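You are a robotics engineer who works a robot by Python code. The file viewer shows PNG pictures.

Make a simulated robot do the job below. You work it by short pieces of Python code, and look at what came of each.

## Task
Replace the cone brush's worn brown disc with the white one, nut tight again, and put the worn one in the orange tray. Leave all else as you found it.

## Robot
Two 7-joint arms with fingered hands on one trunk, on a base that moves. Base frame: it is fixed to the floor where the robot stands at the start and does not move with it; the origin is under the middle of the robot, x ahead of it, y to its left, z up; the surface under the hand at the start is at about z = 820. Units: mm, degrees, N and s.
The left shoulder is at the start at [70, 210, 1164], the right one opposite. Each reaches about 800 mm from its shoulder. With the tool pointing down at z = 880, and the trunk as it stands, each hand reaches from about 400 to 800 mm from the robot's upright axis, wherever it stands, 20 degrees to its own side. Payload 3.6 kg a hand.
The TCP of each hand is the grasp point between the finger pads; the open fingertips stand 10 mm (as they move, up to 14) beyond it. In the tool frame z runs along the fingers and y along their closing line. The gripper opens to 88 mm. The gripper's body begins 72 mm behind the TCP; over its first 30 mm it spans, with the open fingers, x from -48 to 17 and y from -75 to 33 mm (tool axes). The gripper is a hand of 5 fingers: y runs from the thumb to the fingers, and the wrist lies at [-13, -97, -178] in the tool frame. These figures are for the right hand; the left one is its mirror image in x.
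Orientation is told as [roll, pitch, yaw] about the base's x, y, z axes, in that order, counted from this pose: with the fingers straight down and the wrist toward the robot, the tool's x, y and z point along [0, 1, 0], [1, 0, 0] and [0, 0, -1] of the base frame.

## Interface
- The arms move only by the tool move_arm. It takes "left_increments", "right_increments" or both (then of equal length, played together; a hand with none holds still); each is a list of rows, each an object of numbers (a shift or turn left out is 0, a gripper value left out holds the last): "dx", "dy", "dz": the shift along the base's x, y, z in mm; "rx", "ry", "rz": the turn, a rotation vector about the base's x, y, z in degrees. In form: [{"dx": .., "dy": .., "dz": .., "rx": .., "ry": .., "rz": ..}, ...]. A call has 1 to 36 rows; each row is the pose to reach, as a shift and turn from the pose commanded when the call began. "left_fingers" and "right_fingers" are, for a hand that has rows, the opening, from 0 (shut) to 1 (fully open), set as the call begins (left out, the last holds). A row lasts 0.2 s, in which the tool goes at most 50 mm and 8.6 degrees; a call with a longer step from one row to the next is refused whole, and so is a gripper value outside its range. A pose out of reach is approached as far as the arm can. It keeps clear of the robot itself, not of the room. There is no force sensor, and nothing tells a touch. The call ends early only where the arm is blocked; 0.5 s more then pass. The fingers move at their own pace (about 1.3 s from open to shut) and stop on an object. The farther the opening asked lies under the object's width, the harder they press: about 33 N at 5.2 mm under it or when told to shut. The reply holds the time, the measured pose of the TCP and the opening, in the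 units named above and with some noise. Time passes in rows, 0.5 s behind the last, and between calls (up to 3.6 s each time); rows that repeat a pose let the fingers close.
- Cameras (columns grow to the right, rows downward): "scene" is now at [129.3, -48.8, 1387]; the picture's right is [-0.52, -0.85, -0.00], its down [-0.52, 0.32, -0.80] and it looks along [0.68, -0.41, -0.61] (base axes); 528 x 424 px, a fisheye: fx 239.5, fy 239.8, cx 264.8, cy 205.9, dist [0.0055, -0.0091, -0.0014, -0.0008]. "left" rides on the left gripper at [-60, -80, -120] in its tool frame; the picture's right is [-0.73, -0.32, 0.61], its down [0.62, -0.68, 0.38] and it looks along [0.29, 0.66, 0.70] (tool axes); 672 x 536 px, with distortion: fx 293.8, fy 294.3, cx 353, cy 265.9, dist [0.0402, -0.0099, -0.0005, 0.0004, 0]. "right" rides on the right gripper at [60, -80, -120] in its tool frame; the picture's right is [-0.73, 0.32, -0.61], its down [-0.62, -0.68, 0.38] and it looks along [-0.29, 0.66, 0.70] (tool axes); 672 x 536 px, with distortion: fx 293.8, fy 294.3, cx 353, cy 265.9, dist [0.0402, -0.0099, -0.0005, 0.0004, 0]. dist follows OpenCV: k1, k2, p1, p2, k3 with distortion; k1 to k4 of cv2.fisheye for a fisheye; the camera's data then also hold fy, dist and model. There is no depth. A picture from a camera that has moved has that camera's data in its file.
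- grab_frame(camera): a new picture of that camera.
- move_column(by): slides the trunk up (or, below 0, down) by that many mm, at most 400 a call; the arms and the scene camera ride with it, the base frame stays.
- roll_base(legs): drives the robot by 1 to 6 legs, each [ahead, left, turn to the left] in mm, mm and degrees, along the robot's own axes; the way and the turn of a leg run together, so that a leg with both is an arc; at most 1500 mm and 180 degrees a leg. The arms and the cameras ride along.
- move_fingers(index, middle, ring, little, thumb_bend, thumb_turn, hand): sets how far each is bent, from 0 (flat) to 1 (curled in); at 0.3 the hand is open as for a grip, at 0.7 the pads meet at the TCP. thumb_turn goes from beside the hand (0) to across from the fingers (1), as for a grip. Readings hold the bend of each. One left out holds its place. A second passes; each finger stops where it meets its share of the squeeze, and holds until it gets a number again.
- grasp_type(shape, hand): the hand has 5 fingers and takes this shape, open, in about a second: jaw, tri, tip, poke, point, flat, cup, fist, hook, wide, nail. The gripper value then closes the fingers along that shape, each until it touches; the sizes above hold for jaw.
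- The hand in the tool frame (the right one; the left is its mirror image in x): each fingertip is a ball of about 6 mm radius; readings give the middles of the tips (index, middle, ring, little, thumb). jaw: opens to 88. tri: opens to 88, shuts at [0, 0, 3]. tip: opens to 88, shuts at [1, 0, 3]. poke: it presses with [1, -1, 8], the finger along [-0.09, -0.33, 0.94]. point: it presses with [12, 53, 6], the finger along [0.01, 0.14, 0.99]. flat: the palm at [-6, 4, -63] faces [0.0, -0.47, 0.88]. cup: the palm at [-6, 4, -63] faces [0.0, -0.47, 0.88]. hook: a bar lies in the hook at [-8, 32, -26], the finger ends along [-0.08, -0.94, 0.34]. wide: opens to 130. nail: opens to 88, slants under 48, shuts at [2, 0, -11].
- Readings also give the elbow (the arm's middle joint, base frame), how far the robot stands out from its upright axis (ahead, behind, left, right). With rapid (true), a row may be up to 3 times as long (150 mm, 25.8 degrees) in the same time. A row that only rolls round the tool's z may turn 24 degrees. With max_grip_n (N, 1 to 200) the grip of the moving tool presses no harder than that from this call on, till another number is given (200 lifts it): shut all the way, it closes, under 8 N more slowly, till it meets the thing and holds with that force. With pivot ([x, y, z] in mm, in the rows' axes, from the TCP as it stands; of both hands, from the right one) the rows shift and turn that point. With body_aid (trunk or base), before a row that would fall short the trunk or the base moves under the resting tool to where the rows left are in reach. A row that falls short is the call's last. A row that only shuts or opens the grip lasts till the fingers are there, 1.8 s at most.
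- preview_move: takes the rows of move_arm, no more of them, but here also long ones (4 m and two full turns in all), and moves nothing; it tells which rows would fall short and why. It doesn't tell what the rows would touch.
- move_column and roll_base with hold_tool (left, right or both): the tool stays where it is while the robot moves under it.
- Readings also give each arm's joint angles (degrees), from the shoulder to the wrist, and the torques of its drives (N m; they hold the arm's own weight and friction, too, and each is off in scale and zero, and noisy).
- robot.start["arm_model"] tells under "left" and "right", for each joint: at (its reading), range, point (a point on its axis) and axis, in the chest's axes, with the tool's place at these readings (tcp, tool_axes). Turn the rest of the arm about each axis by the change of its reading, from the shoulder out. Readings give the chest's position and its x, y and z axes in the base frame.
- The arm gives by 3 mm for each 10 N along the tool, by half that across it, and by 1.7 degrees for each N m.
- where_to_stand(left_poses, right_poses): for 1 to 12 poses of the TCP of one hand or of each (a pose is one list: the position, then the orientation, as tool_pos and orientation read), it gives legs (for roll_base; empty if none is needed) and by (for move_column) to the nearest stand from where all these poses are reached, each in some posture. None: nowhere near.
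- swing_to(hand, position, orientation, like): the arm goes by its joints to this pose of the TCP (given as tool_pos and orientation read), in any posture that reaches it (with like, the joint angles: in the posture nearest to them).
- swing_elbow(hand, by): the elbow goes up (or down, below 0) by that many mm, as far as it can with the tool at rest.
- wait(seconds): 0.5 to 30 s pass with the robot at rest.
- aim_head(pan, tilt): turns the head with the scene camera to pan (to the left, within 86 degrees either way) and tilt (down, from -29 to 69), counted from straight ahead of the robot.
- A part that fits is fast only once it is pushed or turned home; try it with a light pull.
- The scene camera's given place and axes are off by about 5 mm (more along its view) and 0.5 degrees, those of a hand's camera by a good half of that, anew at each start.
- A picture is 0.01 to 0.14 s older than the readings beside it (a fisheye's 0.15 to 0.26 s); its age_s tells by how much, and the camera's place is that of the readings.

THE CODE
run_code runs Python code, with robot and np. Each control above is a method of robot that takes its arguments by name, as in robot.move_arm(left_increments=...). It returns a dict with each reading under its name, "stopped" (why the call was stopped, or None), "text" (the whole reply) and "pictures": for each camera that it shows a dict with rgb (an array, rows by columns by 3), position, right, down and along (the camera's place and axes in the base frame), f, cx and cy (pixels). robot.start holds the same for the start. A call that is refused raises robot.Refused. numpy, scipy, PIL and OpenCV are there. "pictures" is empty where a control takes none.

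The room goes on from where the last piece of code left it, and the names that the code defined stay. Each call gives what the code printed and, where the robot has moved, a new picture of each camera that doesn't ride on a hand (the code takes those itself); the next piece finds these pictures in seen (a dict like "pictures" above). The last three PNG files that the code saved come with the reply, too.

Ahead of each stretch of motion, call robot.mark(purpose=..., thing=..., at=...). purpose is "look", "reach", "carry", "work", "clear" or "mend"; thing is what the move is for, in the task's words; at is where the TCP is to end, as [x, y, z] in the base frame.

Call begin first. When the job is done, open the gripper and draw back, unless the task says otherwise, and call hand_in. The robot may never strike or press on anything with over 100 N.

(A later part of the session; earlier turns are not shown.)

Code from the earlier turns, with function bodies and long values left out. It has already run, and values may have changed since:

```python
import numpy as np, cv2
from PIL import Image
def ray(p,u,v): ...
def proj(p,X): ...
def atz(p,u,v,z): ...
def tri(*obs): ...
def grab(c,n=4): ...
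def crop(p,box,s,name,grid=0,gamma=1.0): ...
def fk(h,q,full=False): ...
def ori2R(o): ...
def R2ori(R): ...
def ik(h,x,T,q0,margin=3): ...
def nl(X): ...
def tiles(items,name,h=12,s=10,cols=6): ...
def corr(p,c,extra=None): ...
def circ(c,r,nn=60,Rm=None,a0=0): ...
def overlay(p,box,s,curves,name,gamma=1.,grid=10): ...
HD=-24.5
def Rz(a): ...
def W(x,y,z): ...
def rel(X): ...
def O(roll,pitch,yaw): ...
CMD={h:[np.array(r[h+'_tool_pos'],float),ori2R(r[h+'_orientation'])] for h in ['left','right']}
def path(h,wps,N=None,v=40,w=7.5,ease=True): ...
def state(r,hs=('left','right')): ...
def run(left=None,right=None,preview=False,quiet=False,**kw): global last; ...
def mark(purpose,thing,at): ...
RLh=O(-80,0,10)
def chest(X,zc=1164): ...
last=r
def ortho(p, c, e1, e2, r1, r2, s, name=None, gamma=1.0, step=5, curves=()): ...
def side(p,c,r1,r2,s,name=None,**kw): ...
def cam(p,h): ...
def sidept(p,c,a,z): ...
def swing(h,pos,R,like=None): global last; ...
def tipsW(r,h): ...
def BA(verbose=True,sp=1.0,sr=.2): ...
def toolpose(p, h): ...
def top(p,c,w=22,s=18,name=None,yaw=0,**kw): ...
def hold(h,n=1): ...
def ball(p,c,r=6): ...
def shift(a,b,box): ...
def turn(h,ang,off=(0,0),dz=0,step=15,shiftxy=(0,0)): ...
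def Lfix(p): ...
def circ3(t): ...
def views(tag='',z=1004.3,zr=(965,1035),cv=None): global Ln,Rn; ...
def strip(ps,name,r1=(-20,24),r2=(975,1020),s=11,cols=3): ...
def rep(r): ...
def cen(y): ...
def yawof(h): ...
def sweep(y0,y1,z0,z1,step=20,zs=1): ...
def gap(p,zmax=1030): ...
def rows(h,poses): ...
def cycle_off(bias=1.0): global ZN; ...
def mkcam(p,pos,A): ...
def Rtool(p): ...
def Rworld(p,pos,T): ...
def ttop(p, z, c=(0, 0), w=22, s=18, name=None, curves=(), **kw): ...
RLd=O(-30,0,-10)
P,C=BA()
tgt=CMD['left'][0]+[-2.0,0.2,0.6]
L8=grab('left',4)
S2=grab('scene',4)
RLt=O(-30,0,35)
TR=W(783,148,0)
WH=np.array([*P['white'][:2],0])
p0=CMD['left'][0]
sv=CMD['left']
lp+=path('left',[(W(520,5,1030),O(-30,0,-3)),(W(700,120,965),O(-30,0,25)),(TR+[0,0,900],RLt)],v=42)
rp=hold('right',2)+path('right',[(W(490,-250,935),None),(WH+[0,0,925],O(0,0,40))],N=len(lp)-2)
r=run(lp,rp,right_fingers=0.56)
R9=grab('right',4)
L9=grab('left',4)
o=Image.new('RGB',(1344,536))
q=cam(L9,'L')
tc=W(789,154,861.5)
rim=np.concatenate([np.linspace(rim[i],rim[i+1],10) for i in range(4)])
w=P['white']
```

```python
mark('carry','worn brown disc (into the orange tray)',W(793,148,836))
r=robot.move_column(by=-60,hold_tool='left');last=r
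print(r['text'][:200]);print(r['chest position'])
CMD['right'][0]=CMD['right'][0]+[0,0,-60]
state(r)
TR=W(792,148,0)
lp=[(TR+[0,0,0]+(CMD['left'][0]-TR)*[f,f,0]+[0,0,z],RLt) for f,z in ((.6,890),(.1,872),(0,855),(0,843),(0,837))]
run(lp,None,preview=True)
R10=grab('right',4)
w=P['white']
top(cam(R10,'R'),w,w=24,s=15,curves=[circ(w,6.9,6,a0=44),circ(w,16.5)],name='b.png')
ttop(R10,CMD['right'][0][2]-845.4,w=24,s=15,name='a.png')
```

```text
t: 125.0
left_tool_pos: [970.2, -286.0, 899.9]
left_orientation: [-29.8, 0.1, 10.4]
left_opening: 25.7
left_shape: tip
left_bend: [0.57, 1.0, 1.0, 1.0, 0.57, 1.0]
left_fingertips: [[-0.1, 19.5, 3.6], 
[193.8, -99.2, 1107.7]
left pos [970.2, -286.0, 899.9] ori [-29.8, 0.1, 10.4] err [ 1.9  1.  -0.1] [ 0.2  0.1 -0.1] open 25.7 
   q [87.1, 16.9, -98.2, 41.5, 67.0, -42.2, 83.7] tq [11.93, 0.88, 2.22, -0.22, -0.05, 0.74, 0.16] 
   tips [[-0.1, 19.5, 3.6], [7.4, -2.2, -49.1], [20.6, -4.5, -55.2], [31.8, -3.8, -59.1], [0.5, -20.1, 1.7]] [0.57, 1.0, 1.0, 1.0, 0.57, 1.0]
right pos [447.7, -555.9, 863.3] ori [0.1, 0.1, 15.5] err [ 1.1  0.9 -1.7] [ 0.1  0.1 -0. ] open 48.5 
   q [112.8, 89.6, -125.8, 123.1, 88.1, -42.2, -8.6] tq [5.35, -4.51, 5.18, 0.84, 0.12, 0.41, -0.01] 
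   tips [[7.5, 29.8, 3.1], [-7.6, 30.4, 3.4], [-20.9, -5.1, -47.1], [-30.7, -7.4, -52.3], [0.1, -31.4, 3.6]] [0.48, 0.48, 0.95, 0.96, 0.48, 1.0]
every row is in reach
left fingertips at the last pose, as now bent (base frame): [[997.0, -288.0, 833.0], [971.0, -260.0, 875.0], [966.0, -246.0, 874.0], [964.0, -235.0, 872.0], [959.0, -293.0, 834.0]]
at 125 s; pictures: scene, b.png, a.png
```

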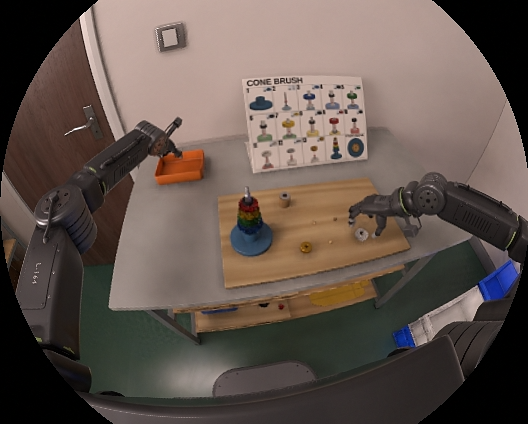

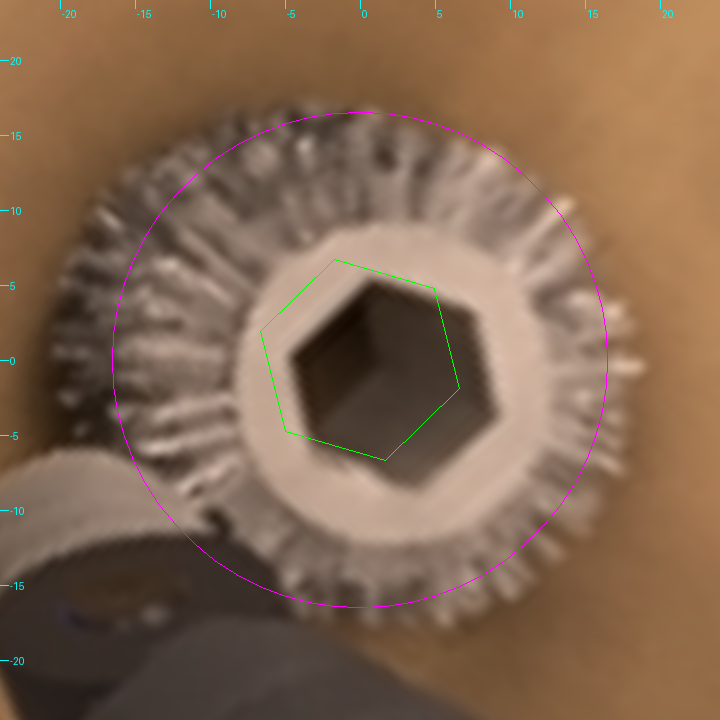

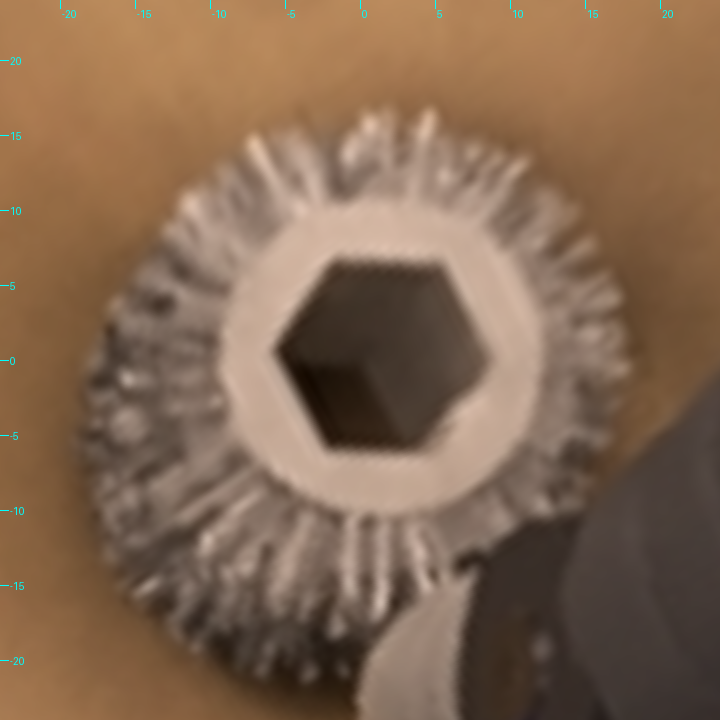

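```python
lp[-1]=(TR+[0,0,836],RLt)
p0,R0_=CMD['right']
tgt=np.array([p0[0]+0.3,p0[1]-1.1,844.6])
rp=[(tgt+[0,0,d],R0_) for d in (16,10,5,2,0)]
mark('carry','worn brown disc (onto the tray floor); right hand around the white disc',TR+[0,0,836])
r=run(lp,rp)
R11=grab('right',4);L11=grab('left',4)
o=Image.new('RGB',(1344,536));o.paste(Image.fromarray(L11['rgb']),(0,0));o.paste(Image.fromarray(R11['rgb']),(672,0));o.save('w.png')
ttop(R11,-2,w=24,s=15,name='a.png',curves=[circ([0,0,-2],16.5),circ([0,0,-2],7,6)])
crop(L11,(270,220,470,420),5,'b.png',10,gamma=.75)
```

```text
left pos [978.3, -289.4, 835.7] ori [-29.7, 0.1, 10.3] err [ 1.8  1.4 -0.3] [ 0.3  0.2 -0.2] open 25.6 
   q [78.6, 5.6, -92.6, 17.5, 72.6, -33.9, 67.9] tq [11.79, -0.38, 0.5, -0.13, -0.09, 0.82, 0.19] 
   tips [[-0.1, 19.5, 3.6], [7.4, -2.2, -49.1], [20.6, -4.5, -55.2], [31.8, -3.8, -59.1], [0.8, -20.9, 1.6]] [0.57, 1.0, 1.0, 1.0, 0.57, 1.0]
right pos [447.3, -554.9, 843.6] ori [0.1, 0.1, 15.5] err [ 0.4  3.  -1. ] [ 0.1  0.1 -0. ] open 48.5 
   q [110.1, 88.6, -127.2, 122.1, 86.4, -38.5, -8.6] tq [5.6, -4.12, 5.25, 1.3, 0.07, 0.37, 0.04] 
   tips [[7.5, 29.8, 3.1], [-7.6, 30.4, 3.4], [-20.9, -5.1, -47.1], [-30.7, -7.4, -52.3], [0.1, -31.4, 3.6]] [0.48, 0.48, 0.95, 0.96, 0.48, 1.0]
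at 126 s; pictures: scene, w.png, a.png, b.png
```

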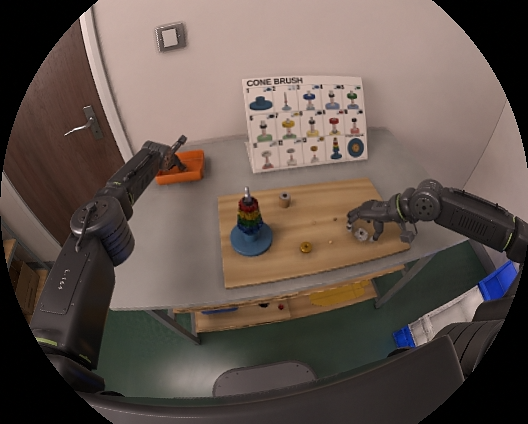

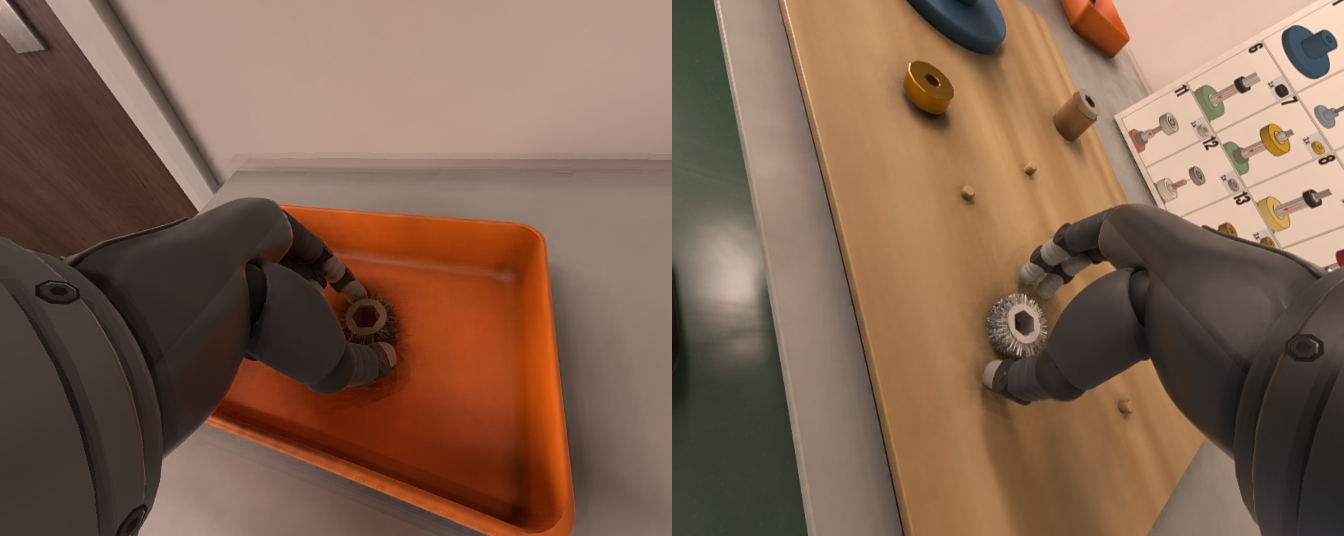

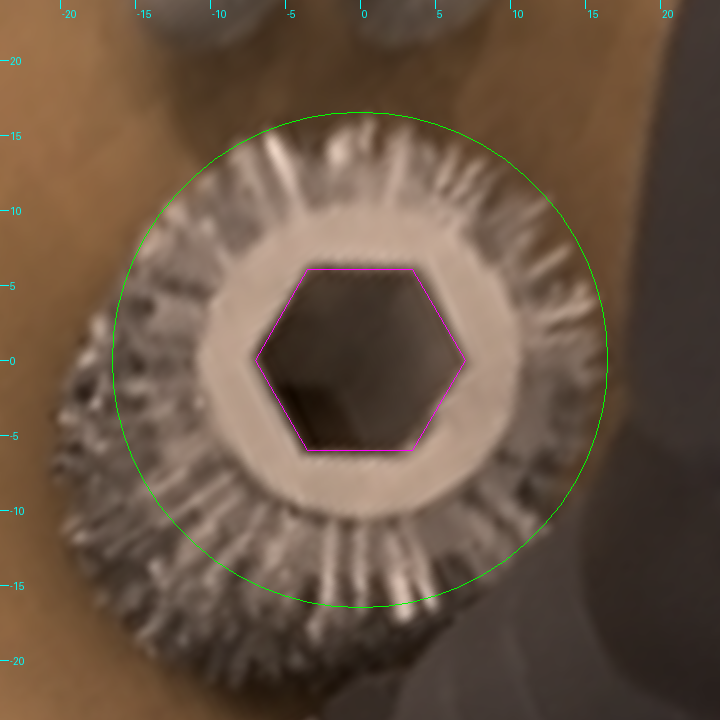

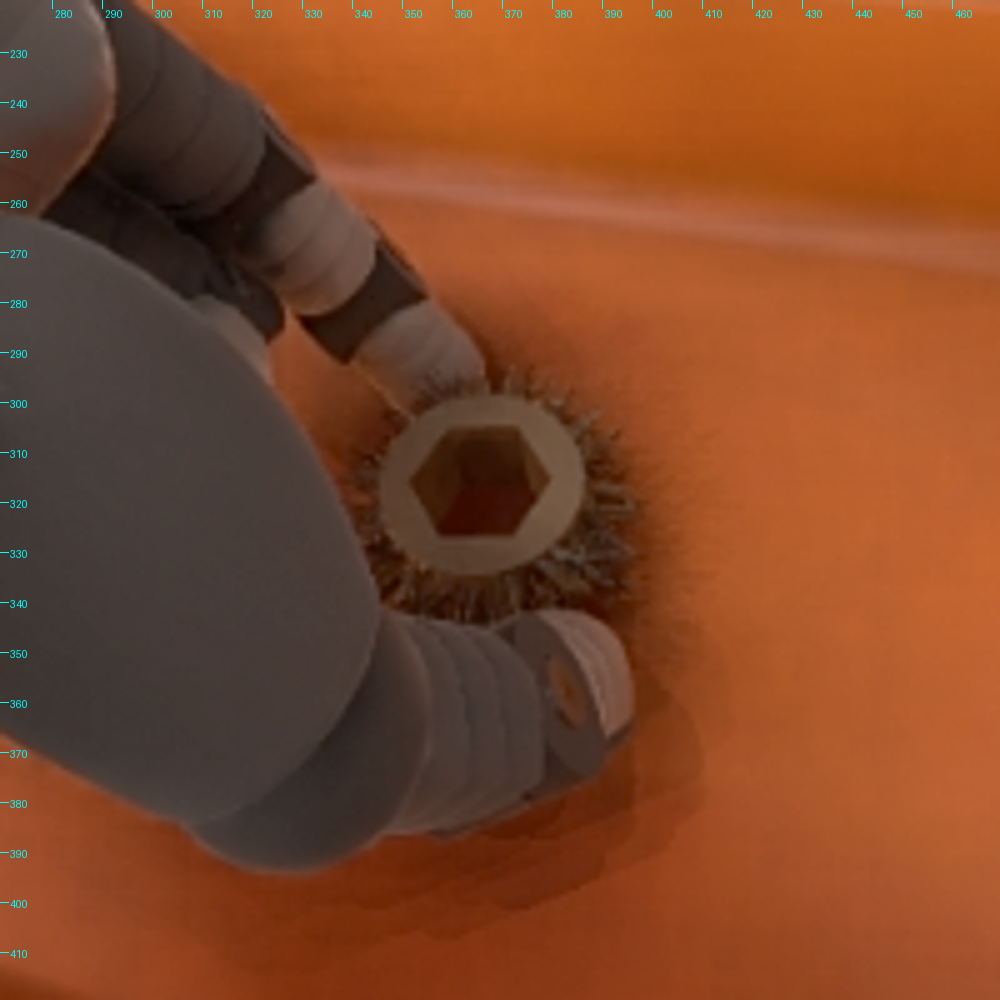

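```python
mark('reach','white disc (left hand lets go of the worn disc)',CMD['right'][0])
r=run(hold('left',4),hold('right',4),left_fingers=0.47,right_fingers=0.0,max_grip_n=10,quiet=True);rep(r)
pl,Rl=CMD['left'];pr,Rr=CMD['right']
mark('carry','white disc (up off its peg)',pr+[0,0,100])
r=run([(pl+[0,0,d],Rl) for d in (2,8,18,32,45)],[(pr+[0,0,d],Rr) for d in (1,4,10,22,40)],quiet=True);rep(r)
R12=grab('right',4);L12=grab('left',4)
o=Image.new('RGB',(1344,536));o.paste(Image.fromarray(L12['rgb']),(0,0));o.paste(Image.fromarray(R12['rgb']),(672,0));o.save('w.png')
ttop(R12,-2,w=24,s=15,name='a.png',curves=[circ([0,0,-2],16.5),circ([0,0,-2],7,6)])
```

```text
128.5 [0.1, 0.1, 15.5] err [ 0.4  3.2 -0.9] 25.6 [[7.2, 16.8, 3.3], [-7.8, 18.7, 2.4], [-0.2, -20.9, 1.6]] (array([-2.7, -0.8]), 20.2) [0.14, 0.34, 0.04] [0.0, 0.86, 0.2]
130.0 [0.1, 0.1, 15.5] err [ 1.4  1.2 -1.3] 26.2 [[7.2, 16.8, 3.3], [-7.6, 17.5, 3.4], [-0.2, -20.9, 1.6]] (array([-1.1, -1.2]), 19.8) [0.23, 0.26, -0.03] [-0.06, 0.73, 0.23]
at 130 s; pictures: scene, w.png, a.png
```

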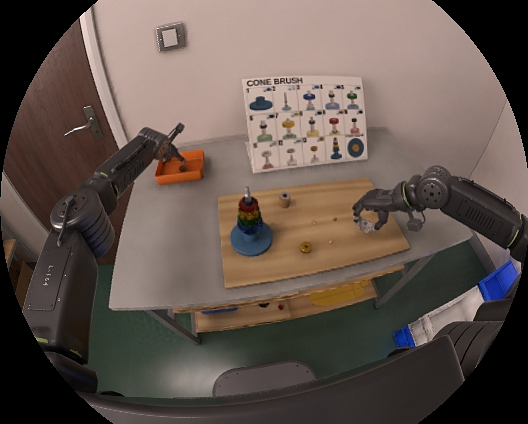

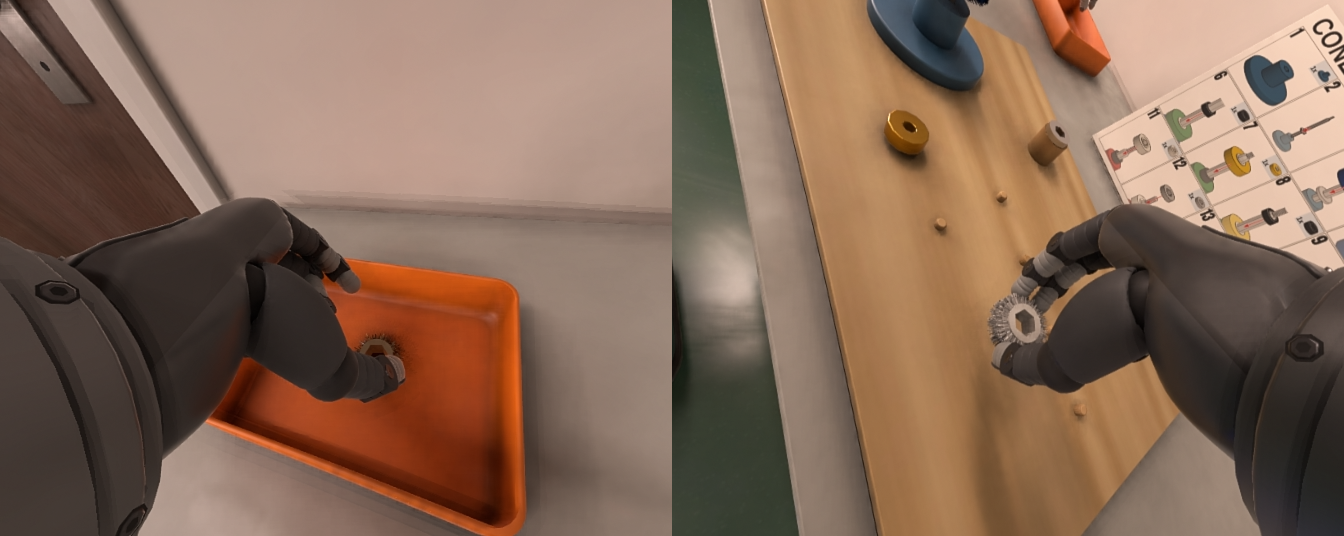

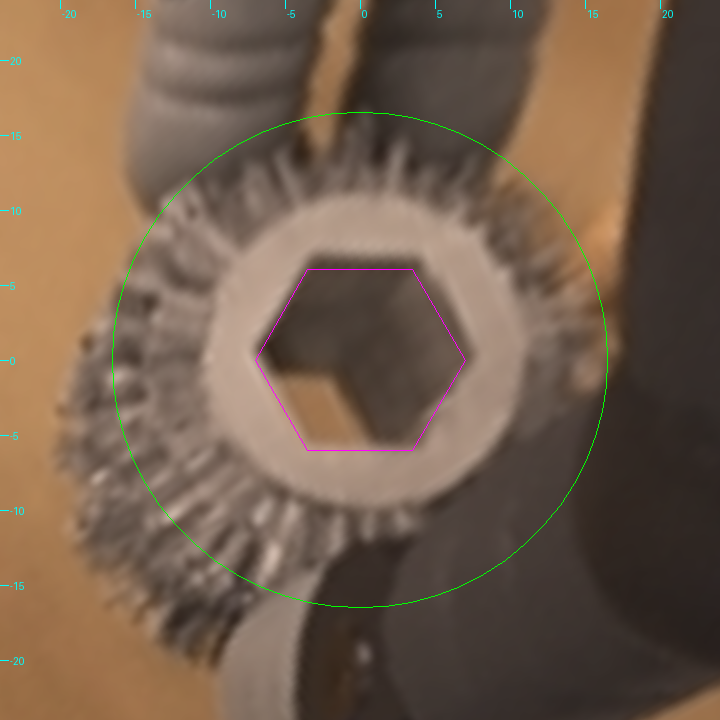

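```python
AX2=np.array([605.8,-329.2,0])
mark('carry','white disc (to the shaft); left hand back to steady the brush',AX2+[0,0,1032])
r=robot.move_column(by=60);last=r
for h in CMD: CMD[h][0]=CMD[h][0]+[0,0,60]
print(r['chest position'],[(np.array(r[h+'_tool_pos'])-CMD[h][0]).round(1) for h in CMD])
Lh2=AX2+[0,0,916.8]-4.5*RLh[:,2]
lw=[(W(620,140,975),O(-50,0,25)),(Lh2-95*RLh[:,2],RLh),(Lh2-50*RLh[:,2],RLh)]
rw=[(W(445,-190,1025),O(0,0,36)),(AX2+[0,0,1036],O(0,0,32))]
lp=path('left',lw);rp=path('right',rw,N=len(lp));print(len(lp))
run(lp,rp,preview=True)
r=run(lp,rp,left_fingers=0.85)
R13=grab('right',4);L13=grab('left',4)
o=Image.new('RGB',(1344,536));o.paste(Image.fromarray(L13['rgb']),(0,0));o.paste(Image.fromarray(R13['rgb']),(672,0));o.save('w.png')
side(cam(L13,'L'),AX2,(-40,40),(900,1050),8,'a.png',gamma=.8,curves=[np.array([AX2+[0,0,880],AX2+[0,0,1060]])])
c=AX2+[0,0,972]
top(Rworld(R13,*CMD['right']),c,w=32,s=12,curves=[circ(c,11.2),circ(c,6.4,6,a0=35),circ(c+[0,0,10],6.4,6,a0=35),circ(c+[0,0,33.3],3.2)],gamma=.7,name='b.png')
```

```text
[194.9, -100.4, 1168.9] [array([ 1.5,  0.9, -2.5]), array([ 0.9,  1.3, -2.3])]
13
every row is in reach
left fingertips at the last pose, as now bent (base frame): [[646.0, -286.0, 925.0], [628.0, -236.0, 925.0], [627.0, -227.0, 912.0], [628.0, -220.0, 905.0], [593.0, -271.0, 925.0]]
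right fingertips at the last pose, as now bent (base frame): [[622.0, -318.0, 1031.0], [625.0, -333.0, 1031.0], [605.0, -349.0, 1089.0], [606.0, -359.0, 1093.0], [586.0, -330.0, 1032.0]]
left pos [623.1, -277.7, 925.9] ori [-79.9, 0.0, -14.5] err [ 3.9 -0.5 -0.4] [ 0.1 -0.   0. ] open 72.2 
   q [22.9, 46.4, -57.5, 120.1, -19.9, -19.6, 148.1] tq [5.03, 5.36, 2.19, 4.49, -0.16, 0.64, 0.2] 
   tips [[1.1, 43.0, 3.2], [6.3, -2.8, -39.9], [21.0, -6.1, -46.6], [30.4, -6.3, -52.3], [0.3, -44.1, 3.0]] [0.36, 0.93, 0.95, 0.96, 0.37, 0.99]
right pos [604.7, -325.8, 1034.5] ori [-0.1, 0.0, 7.4] err [-1.1  3.4 -1.5] [-0.1 -0.  -0.1] open 25.5 
   q [114.1, 37.3, -107.8, 121.3, 72.5, -55.7, 60.7] tq [12.53, -0.65, 5.44, -0.99, -0.21, 0.07, -0.02] 
   tips [[7.2, 16.8, 3.3], [-7.6, 17.5, 3.4], [-21.3, -3.1, -55.1], [-30.6, -5.2, -58.8], [-0.2, -20.6, 2.4]] [0.6, 0.59, 1.0, 1.0, 0.57, 1.0]
at 135 s; pictures: scene, w.png, a.png, b.png
```

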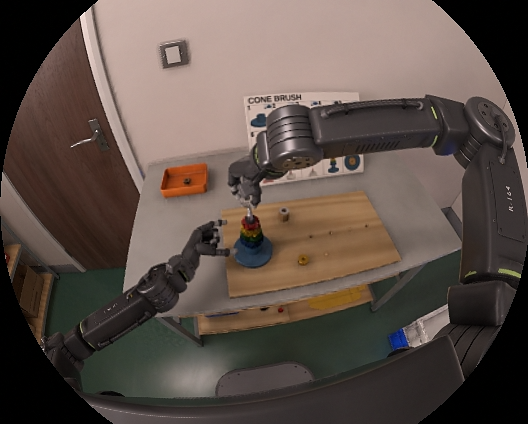

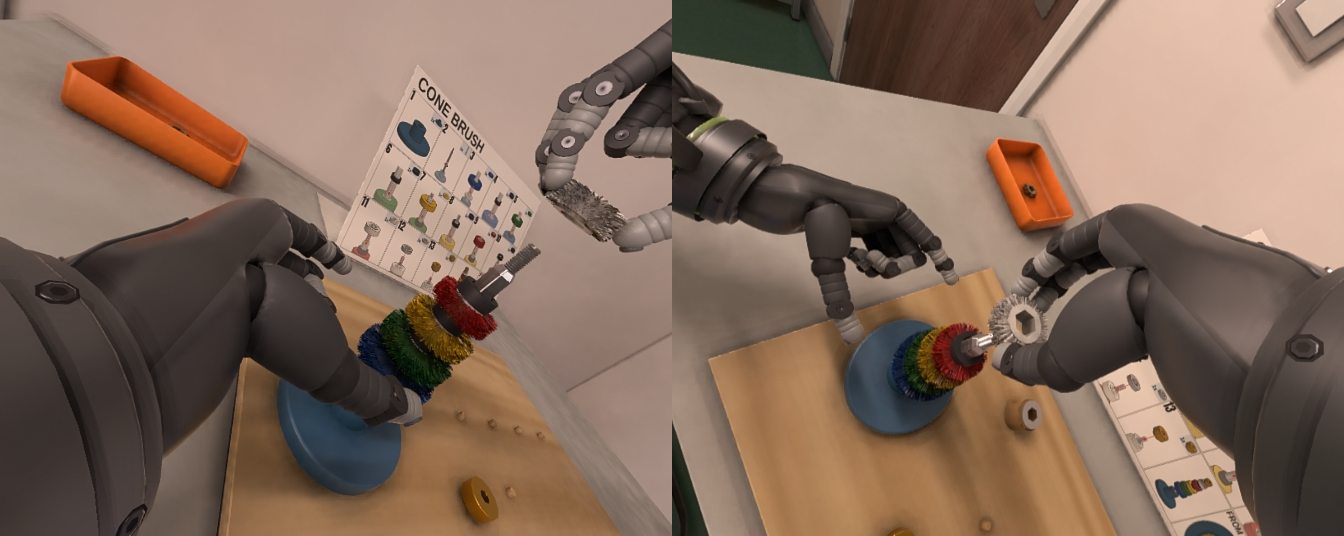

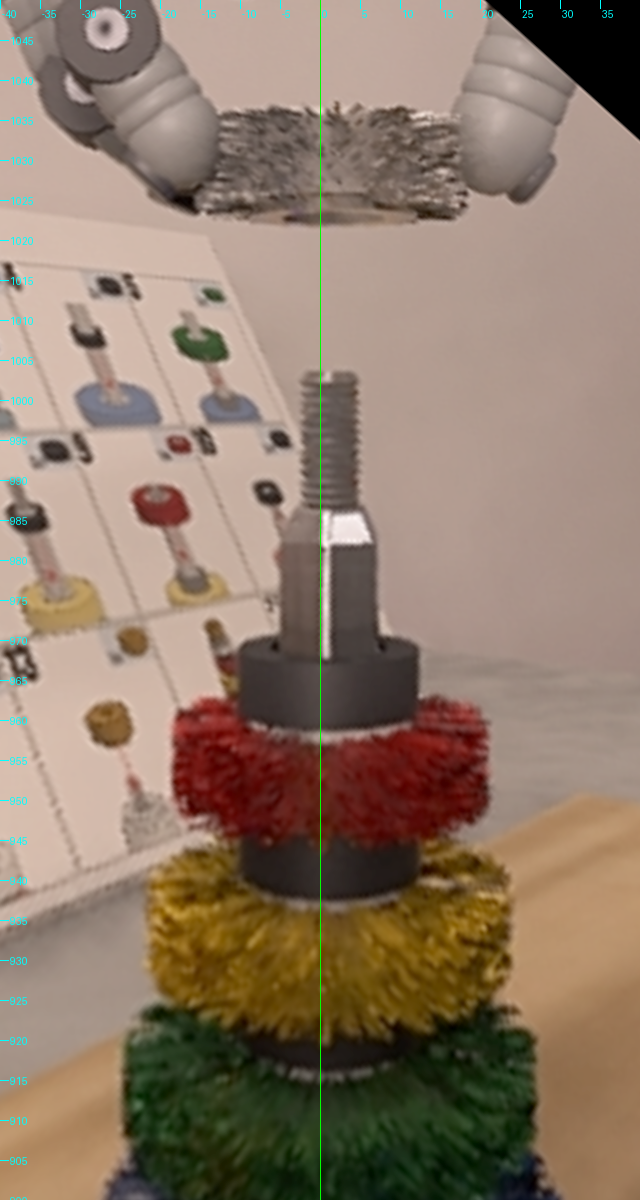

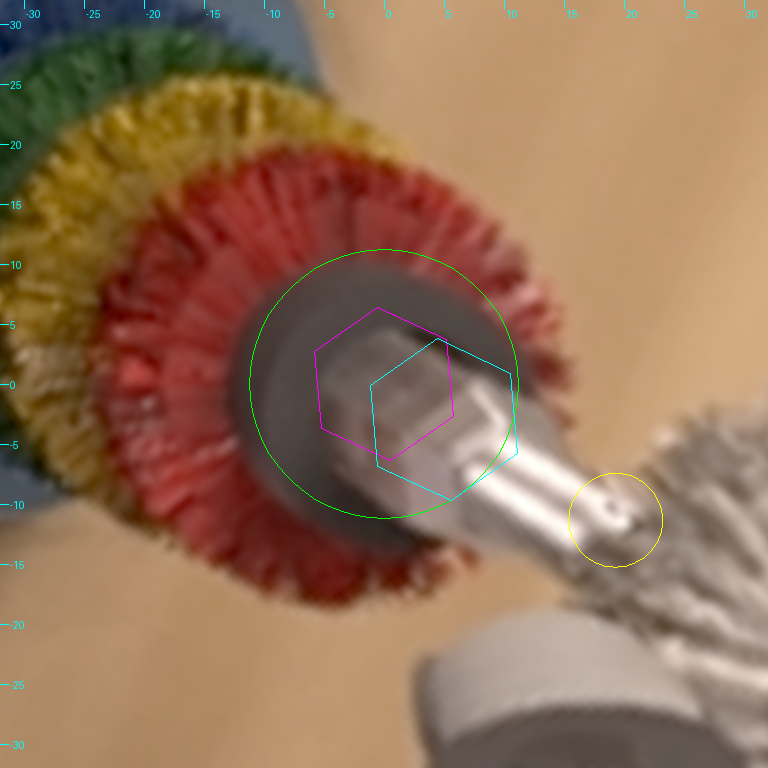

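```python
Lh2=CMD['left'][0]+[-17.2,-46.9,-9.6]
pr,Rr=CMD['right'];tgt=pr+[0.7,-2.1,-15]
mark('carry','white disc (over the stud); left hand steadies the brush',tgt)
r=run(path('left',[(Lh2,RLh)],N=5),path('right',[(tgt,Rr)],N=5))
Lopen=grab('left',3)
r=run(hold('left'),None,left_fingers=0.0,max_grip_n=20)
R14=grab('right',4);L14=grab('left',4)
LREF=cam(L14,'L');print(LREF['position'],cam(Lopen,'L')['position'])
AX=AX2
a=side(Lfix(Lopen),AX,(-30,30),(960,1035),11,gamma=.8,curves=[np.array([AX+[0,0,880],AX+[0,0,1060]])])
b=side(LREF,AX,(-30,30),(960,1035),11,gamma=.8,curves=[np.array([AX+[0,0,880],AX+[0,0,1060]])])
o=Image.new('RGB',(a.width*2,a.height));o.paste(a,(0,0));o.paste(b,(a.width,0));o.save('a.png')
zt=CMD['right'][0][2]-1.5-972
ttop(R14,zt,w=32,s=12,curves=[circ([0,0,zt],11.2),circ([0,0,zt],6.4,6),circ([0,0,zt-10],6.4,6),circ([0,0,zt-33.3],3.2)],gamma=.7,name='b.png')
ttop(R14,-2,w=24,s=15,name='c.png',curves=[circ([0,0,-2],16.5),circ([0,0,-2],7,6)])
```

```text
left pos [604.0, -324.3, 915.3] ori [-79.9, 0.0, -14.5] err [ 2.  -0.2 -1.4] [ 0.1 -0.   0. ] open 72.2 
   q [24.3, 36.9, -60.4, 115.7, -20.5, -23.6, 143.9] tq [5.51, 2.55, 2.41, 4.05, -0.16, 0.58, 0.14] 
   tips [[1.1, 43.0, 3.2], [6.3, -2.8, -39.9], [21.0, -6.1, -46.6], [30.4, -6.3, -52.3], [0.3, -44.1, 3.0]] [0.36, 0.93, 0.95, 0.96, 0.37, 0.99]
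right pos [607.7, -330.5, 1019.0] ori [0.0, 0.0, 7.4] err [ 1.2  0.8 -2. ] [ 0.   0.  -0.1] open 25.5 
   q [112.2, 37.6, -108.7, 121.2, 69.8, -54.8, 61.1] tq [11.63, -0.6, 5.21, -0.77, -0.35, 0.16, 0.03] 
   tips [[7.2, 16.8, 3.3], [-7.6, 17.5, 3.4], [-21.3, -3.1, -55.1], [-30.6, -5.2, -58.8], [-0.2, -20.6, 2.4]] [0.6, 0.59, 1.0, 1.0, 0.57, 1.0]
left pos [604.2, -324.1, 915.4] ori [-79.9, 0.0, -14.5] err [ 2.2  0.  -1.3] [ 0.1 -0.   0. ] open 42.7 
   q [24.3, 36.9, -60.4, 115.8, -20.5, -23.6, 143.9] tq [5.47, 3.28, 1.58, 4.56, -0.08, 0.7, 0.18] 
   tips [[1.5, 29.3, 2.7], [6.8, -2.9, -42.1], [21.1, -6.2, -48.7], [30.7, -7.1, -53.5], [0.3, -26.8, 2.8]] [0.49, 0.95, 0.97, 0.98, 0.52, 1.0]
[ 553.31991257 -201.65496146  993.19960222] [ 553.02062145 -201.95398434  993.09925246]
at 139 s; pictures: scene, a.png, b.png, c.png
```

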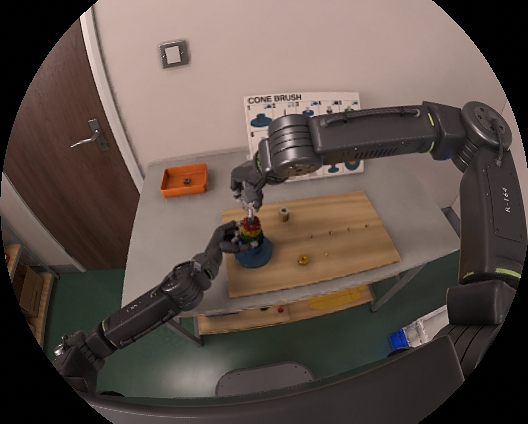

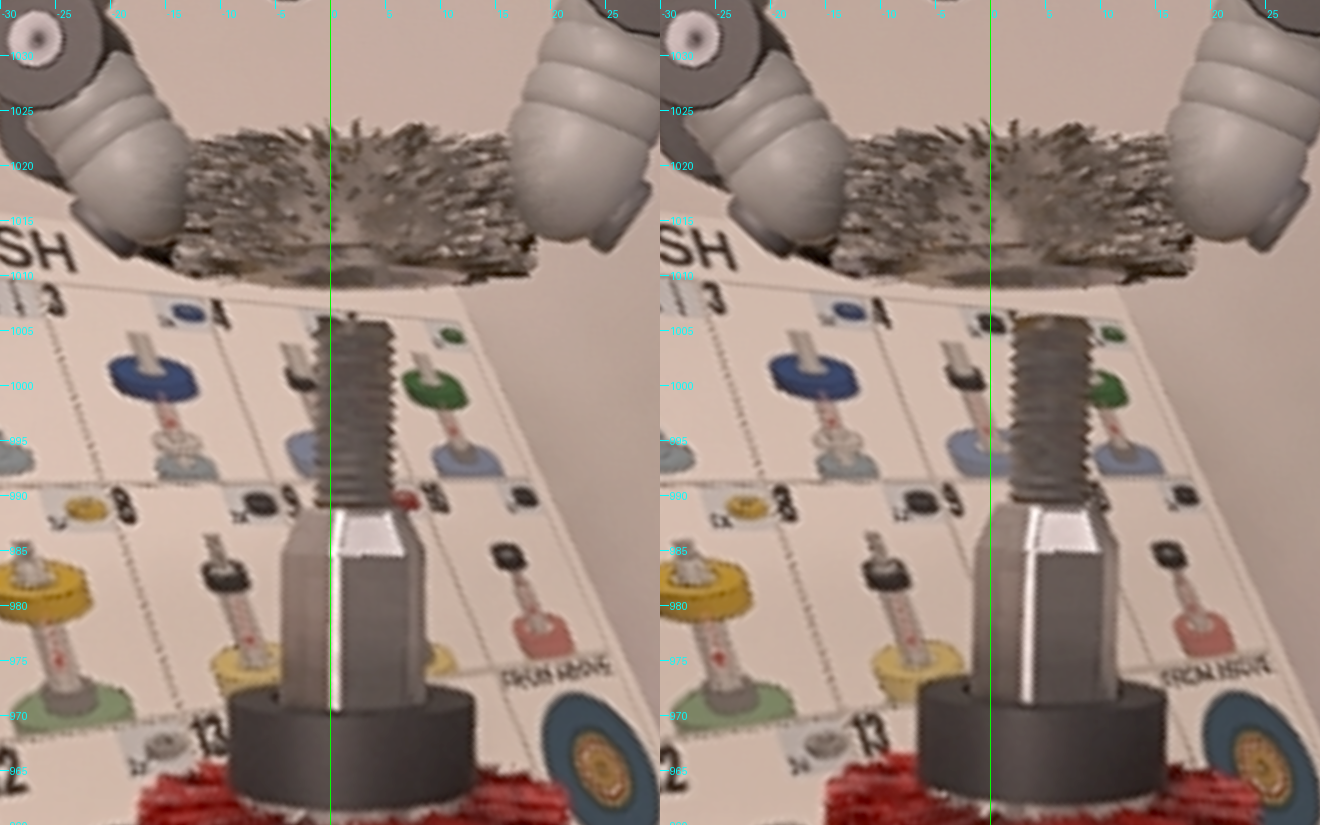

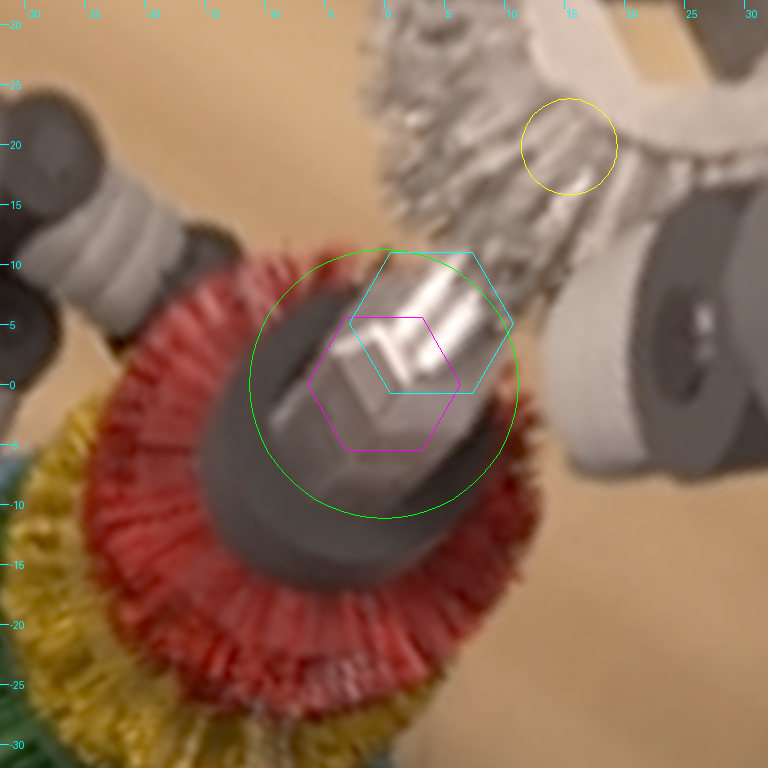

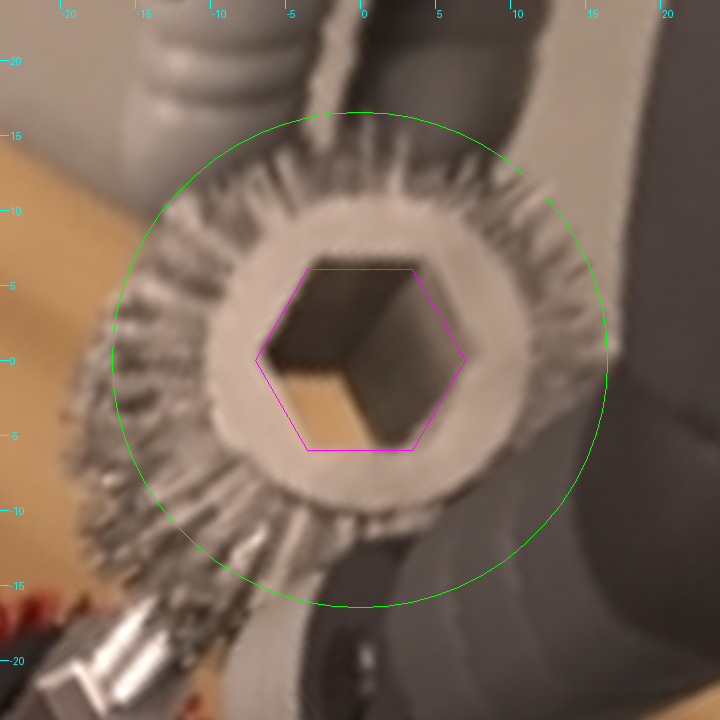

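```python
def cmp(pa,pb,boxes):
    a=pa['rgb'].astype(float).mean(2);b=pb['rgb'].astype(float).mean(2)
    print({nm:tuple(shift(a,b,box)[0]) for nm,box in boxes.items()})
o=Image.new('RGB',(1344,536));o.paste(Image.fromarray(Lopen['rgb']),(0,0));o.paste(Image.fromarray(L14['rgb']),(672,0));o.save('w.png')
BOX=dict(chart=(340,120,400,220),tray=(150,90,220,165),red=(395,255,450,305),yellow=(365,290,420,335),base=(230,470,340,512),hub=(270,395,330,430))
cmp(Lopen,L14,BOX)
a=side(Lfix(Lopen),AX,(-70,70),(770,1030),5,gamma=.7,step=10,curves=[np.array([AX+[2,0,880],AX+[2,0,1060]]),circ([604,-330,843],50)])
b=side(LREF,AX,(-70,70),(770,1030),5,gamma=.7,step=10,curves=[np.array([AX+[2,0,880],AX+[2,0,1060]]),circ([604,-330,843],50)])
o=Image.new('RGB',(a.width*2,a.height));o.paste(a,(0,0));o.paste(b,(a.width,0));o.save('a.png')
crop(R14,(170,260,380,450),6,'b.png',10,gamma=.7)
```

```text
{'chart': (np.float64(0.25), np.float64(-0.25)), 'tray': (np.float64(0.25), np.float64(-0.25)), 'red': (np.float64(4.75), np.float64(3.5)), 'yellow': (np.float64(4.0), np.float64(3.25)), 'base': (np.float64(0.0), np.float64(0.0)), 'hub': (np.float64(0.25), np.float64(-0.5))}
at 139 s; pictures: w.png, a.png, b.png
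```

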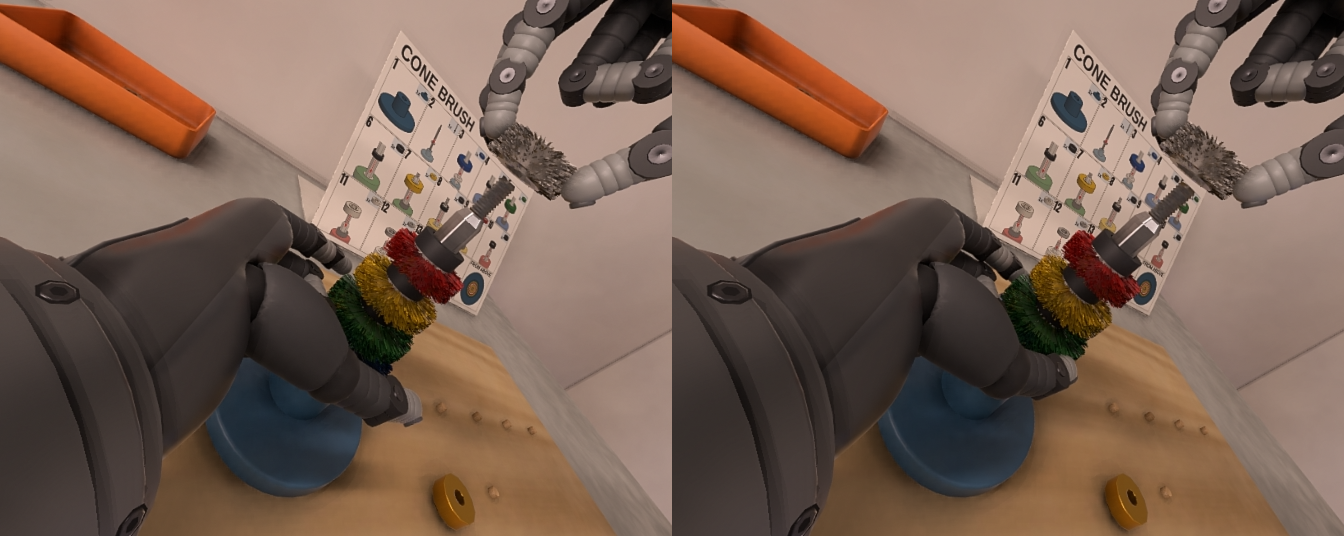

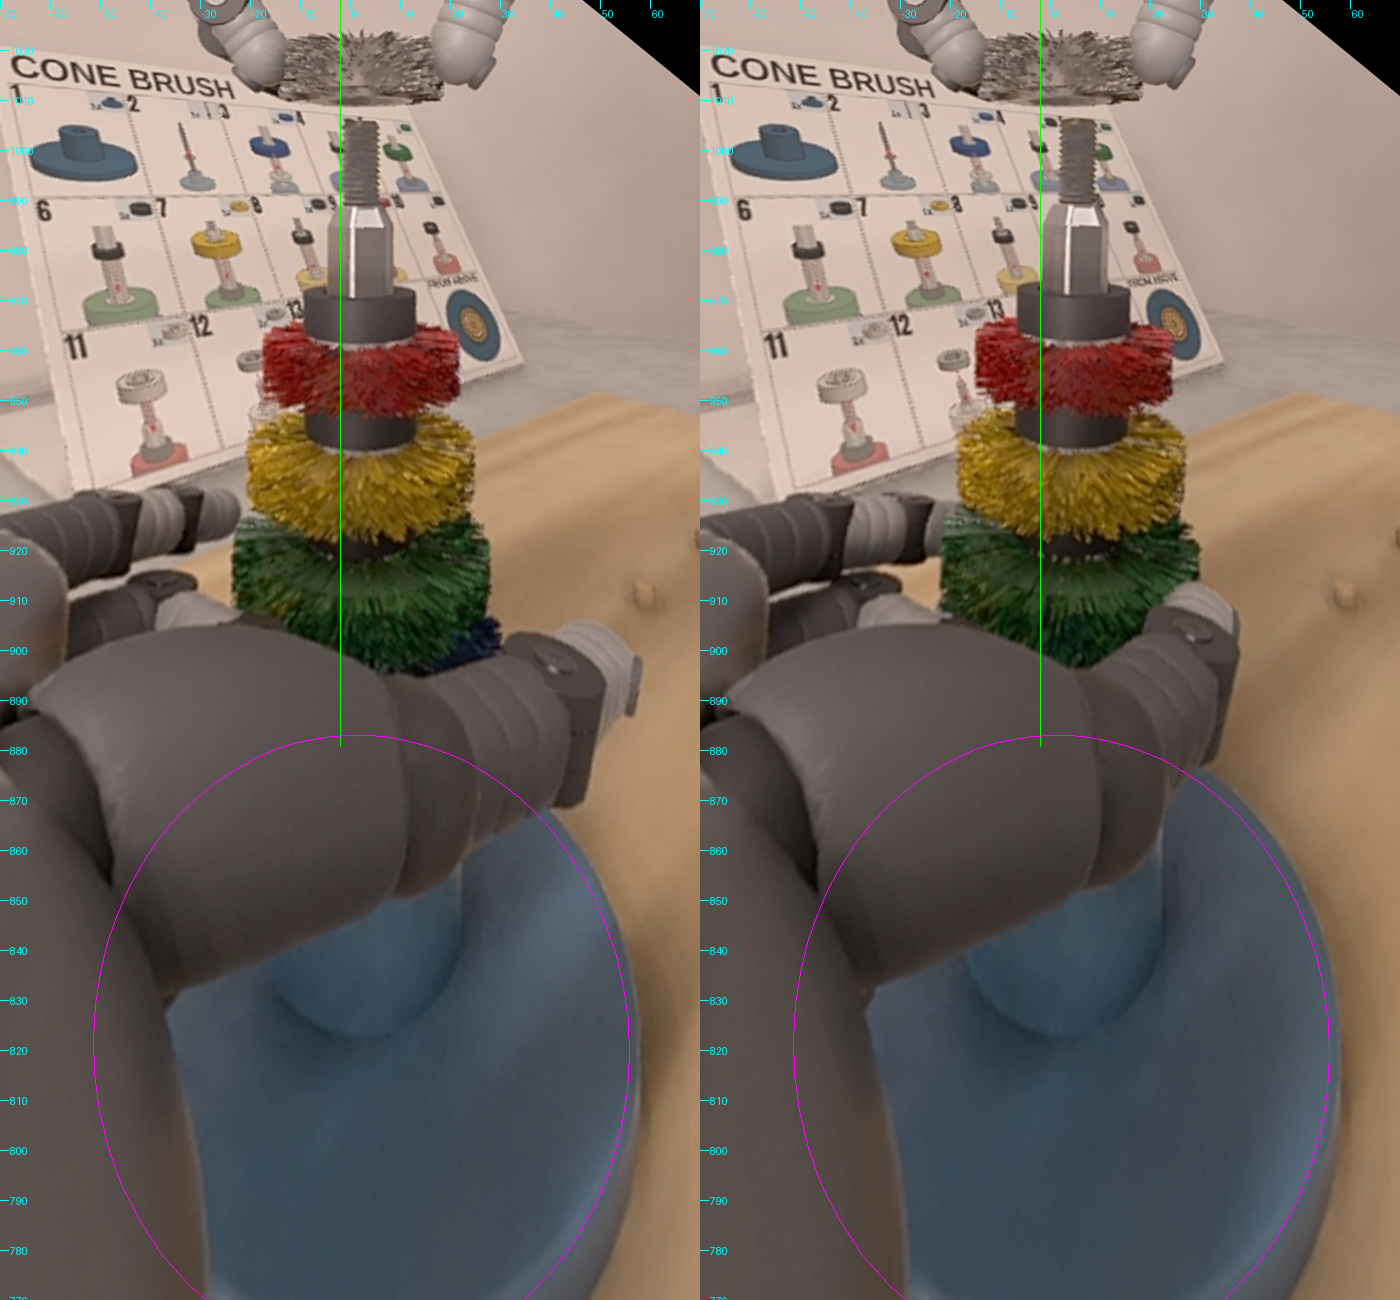

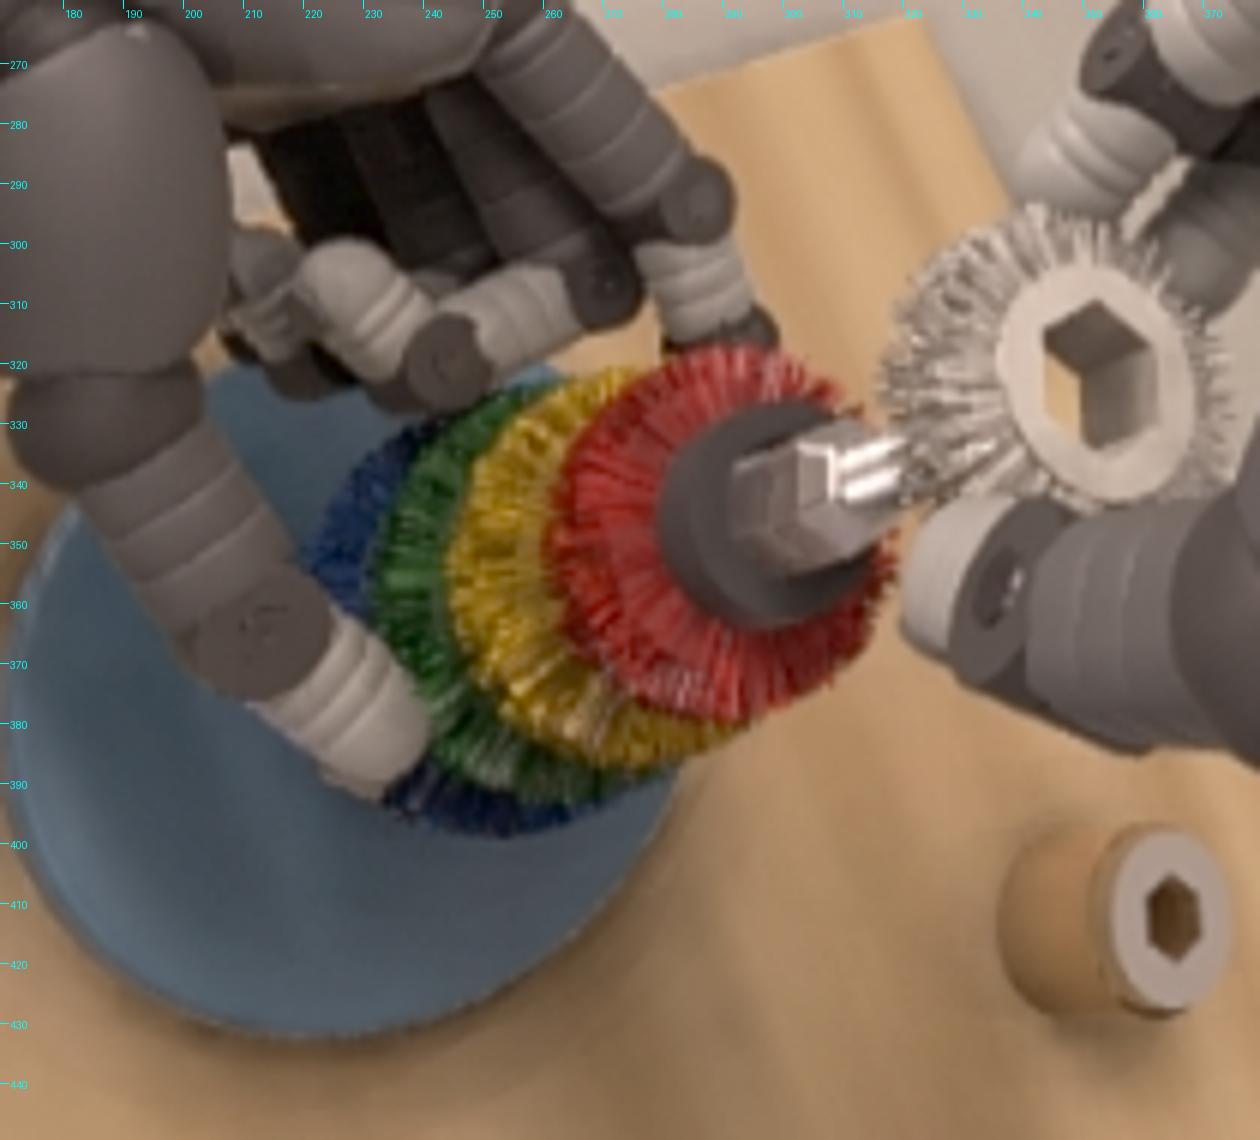

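```python
r=robot.wait(seconds=0.6);last=r;state(r)
L15=grab('left',4);cmp(Lopen,L15,BOX)
a=side(Lfix(L15),AX,(-30,30),(960,1035),11,'a.png',gamma=.8,curves=[np.array([AX+[0,0,880],AX+[0,0,1060]])])
```

```text
left pos [604.1, -324.0, 915.8] ori [-79.9, 0.0, -14.5] err [ 2.1  0.1 -0.9] [ 0.1 -0.   0. ] open 39.1 
   q [24.3, 36.9, -60.4, 115.8, -20.5, -23.6, 143.9] tq [5.44, 2.67, 1.68, 4.0, -0.03, 0.59, 0.16] 
   tips [[1.8, 29.4, 2.6], [7.2, -2.5, -45.8], [20.7, -5.9, -51.6], [30.0, -7.2, -56.7], [0.3, -25.8, 2.8]] [0.49, 0.98, 0.99, 1.0, 0.55, 1.0]
right pos [607.8, -330.3, 1019.0] ori [-0.1, 0.0, 7.4] err [ 1.3  1.  -2. ] [-0.1 -0.  -0.1] open 25.8 
   q [112.1, 37.6, -108.7, 121.2, 69.8, -54.8, 61.1] tq [11.92, -1.22, 5.37, -1.02, -0.23, 0.12, 0.01] 
   tips [[7.2, 16.8, 3.3], [-7.6, 17.5, 3.4], [-21.3, -3.1, -55.1], [-30.6, -5.2, -58.8], [0.7, -21.6, 2.6]] [0.6, 0.59, 1.0, 1.0, 0.57, 1.0]
{'chart': (np.float64(-0.25), np.float64(0.25)), 'tray': (np.float64(-0.25), np.float64(0.5)), 'red': (np.float64(3.5), np.float64(2.0)), 'yellow': (np.float64(3.75), np.float64(2.25)), 'base': (np.float64(-0.75), np.float64(0.0)), 'hub': (np.float64(-0.25), np.float64(-0.25))}
at 139 s; pictures: scene, a.png
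```

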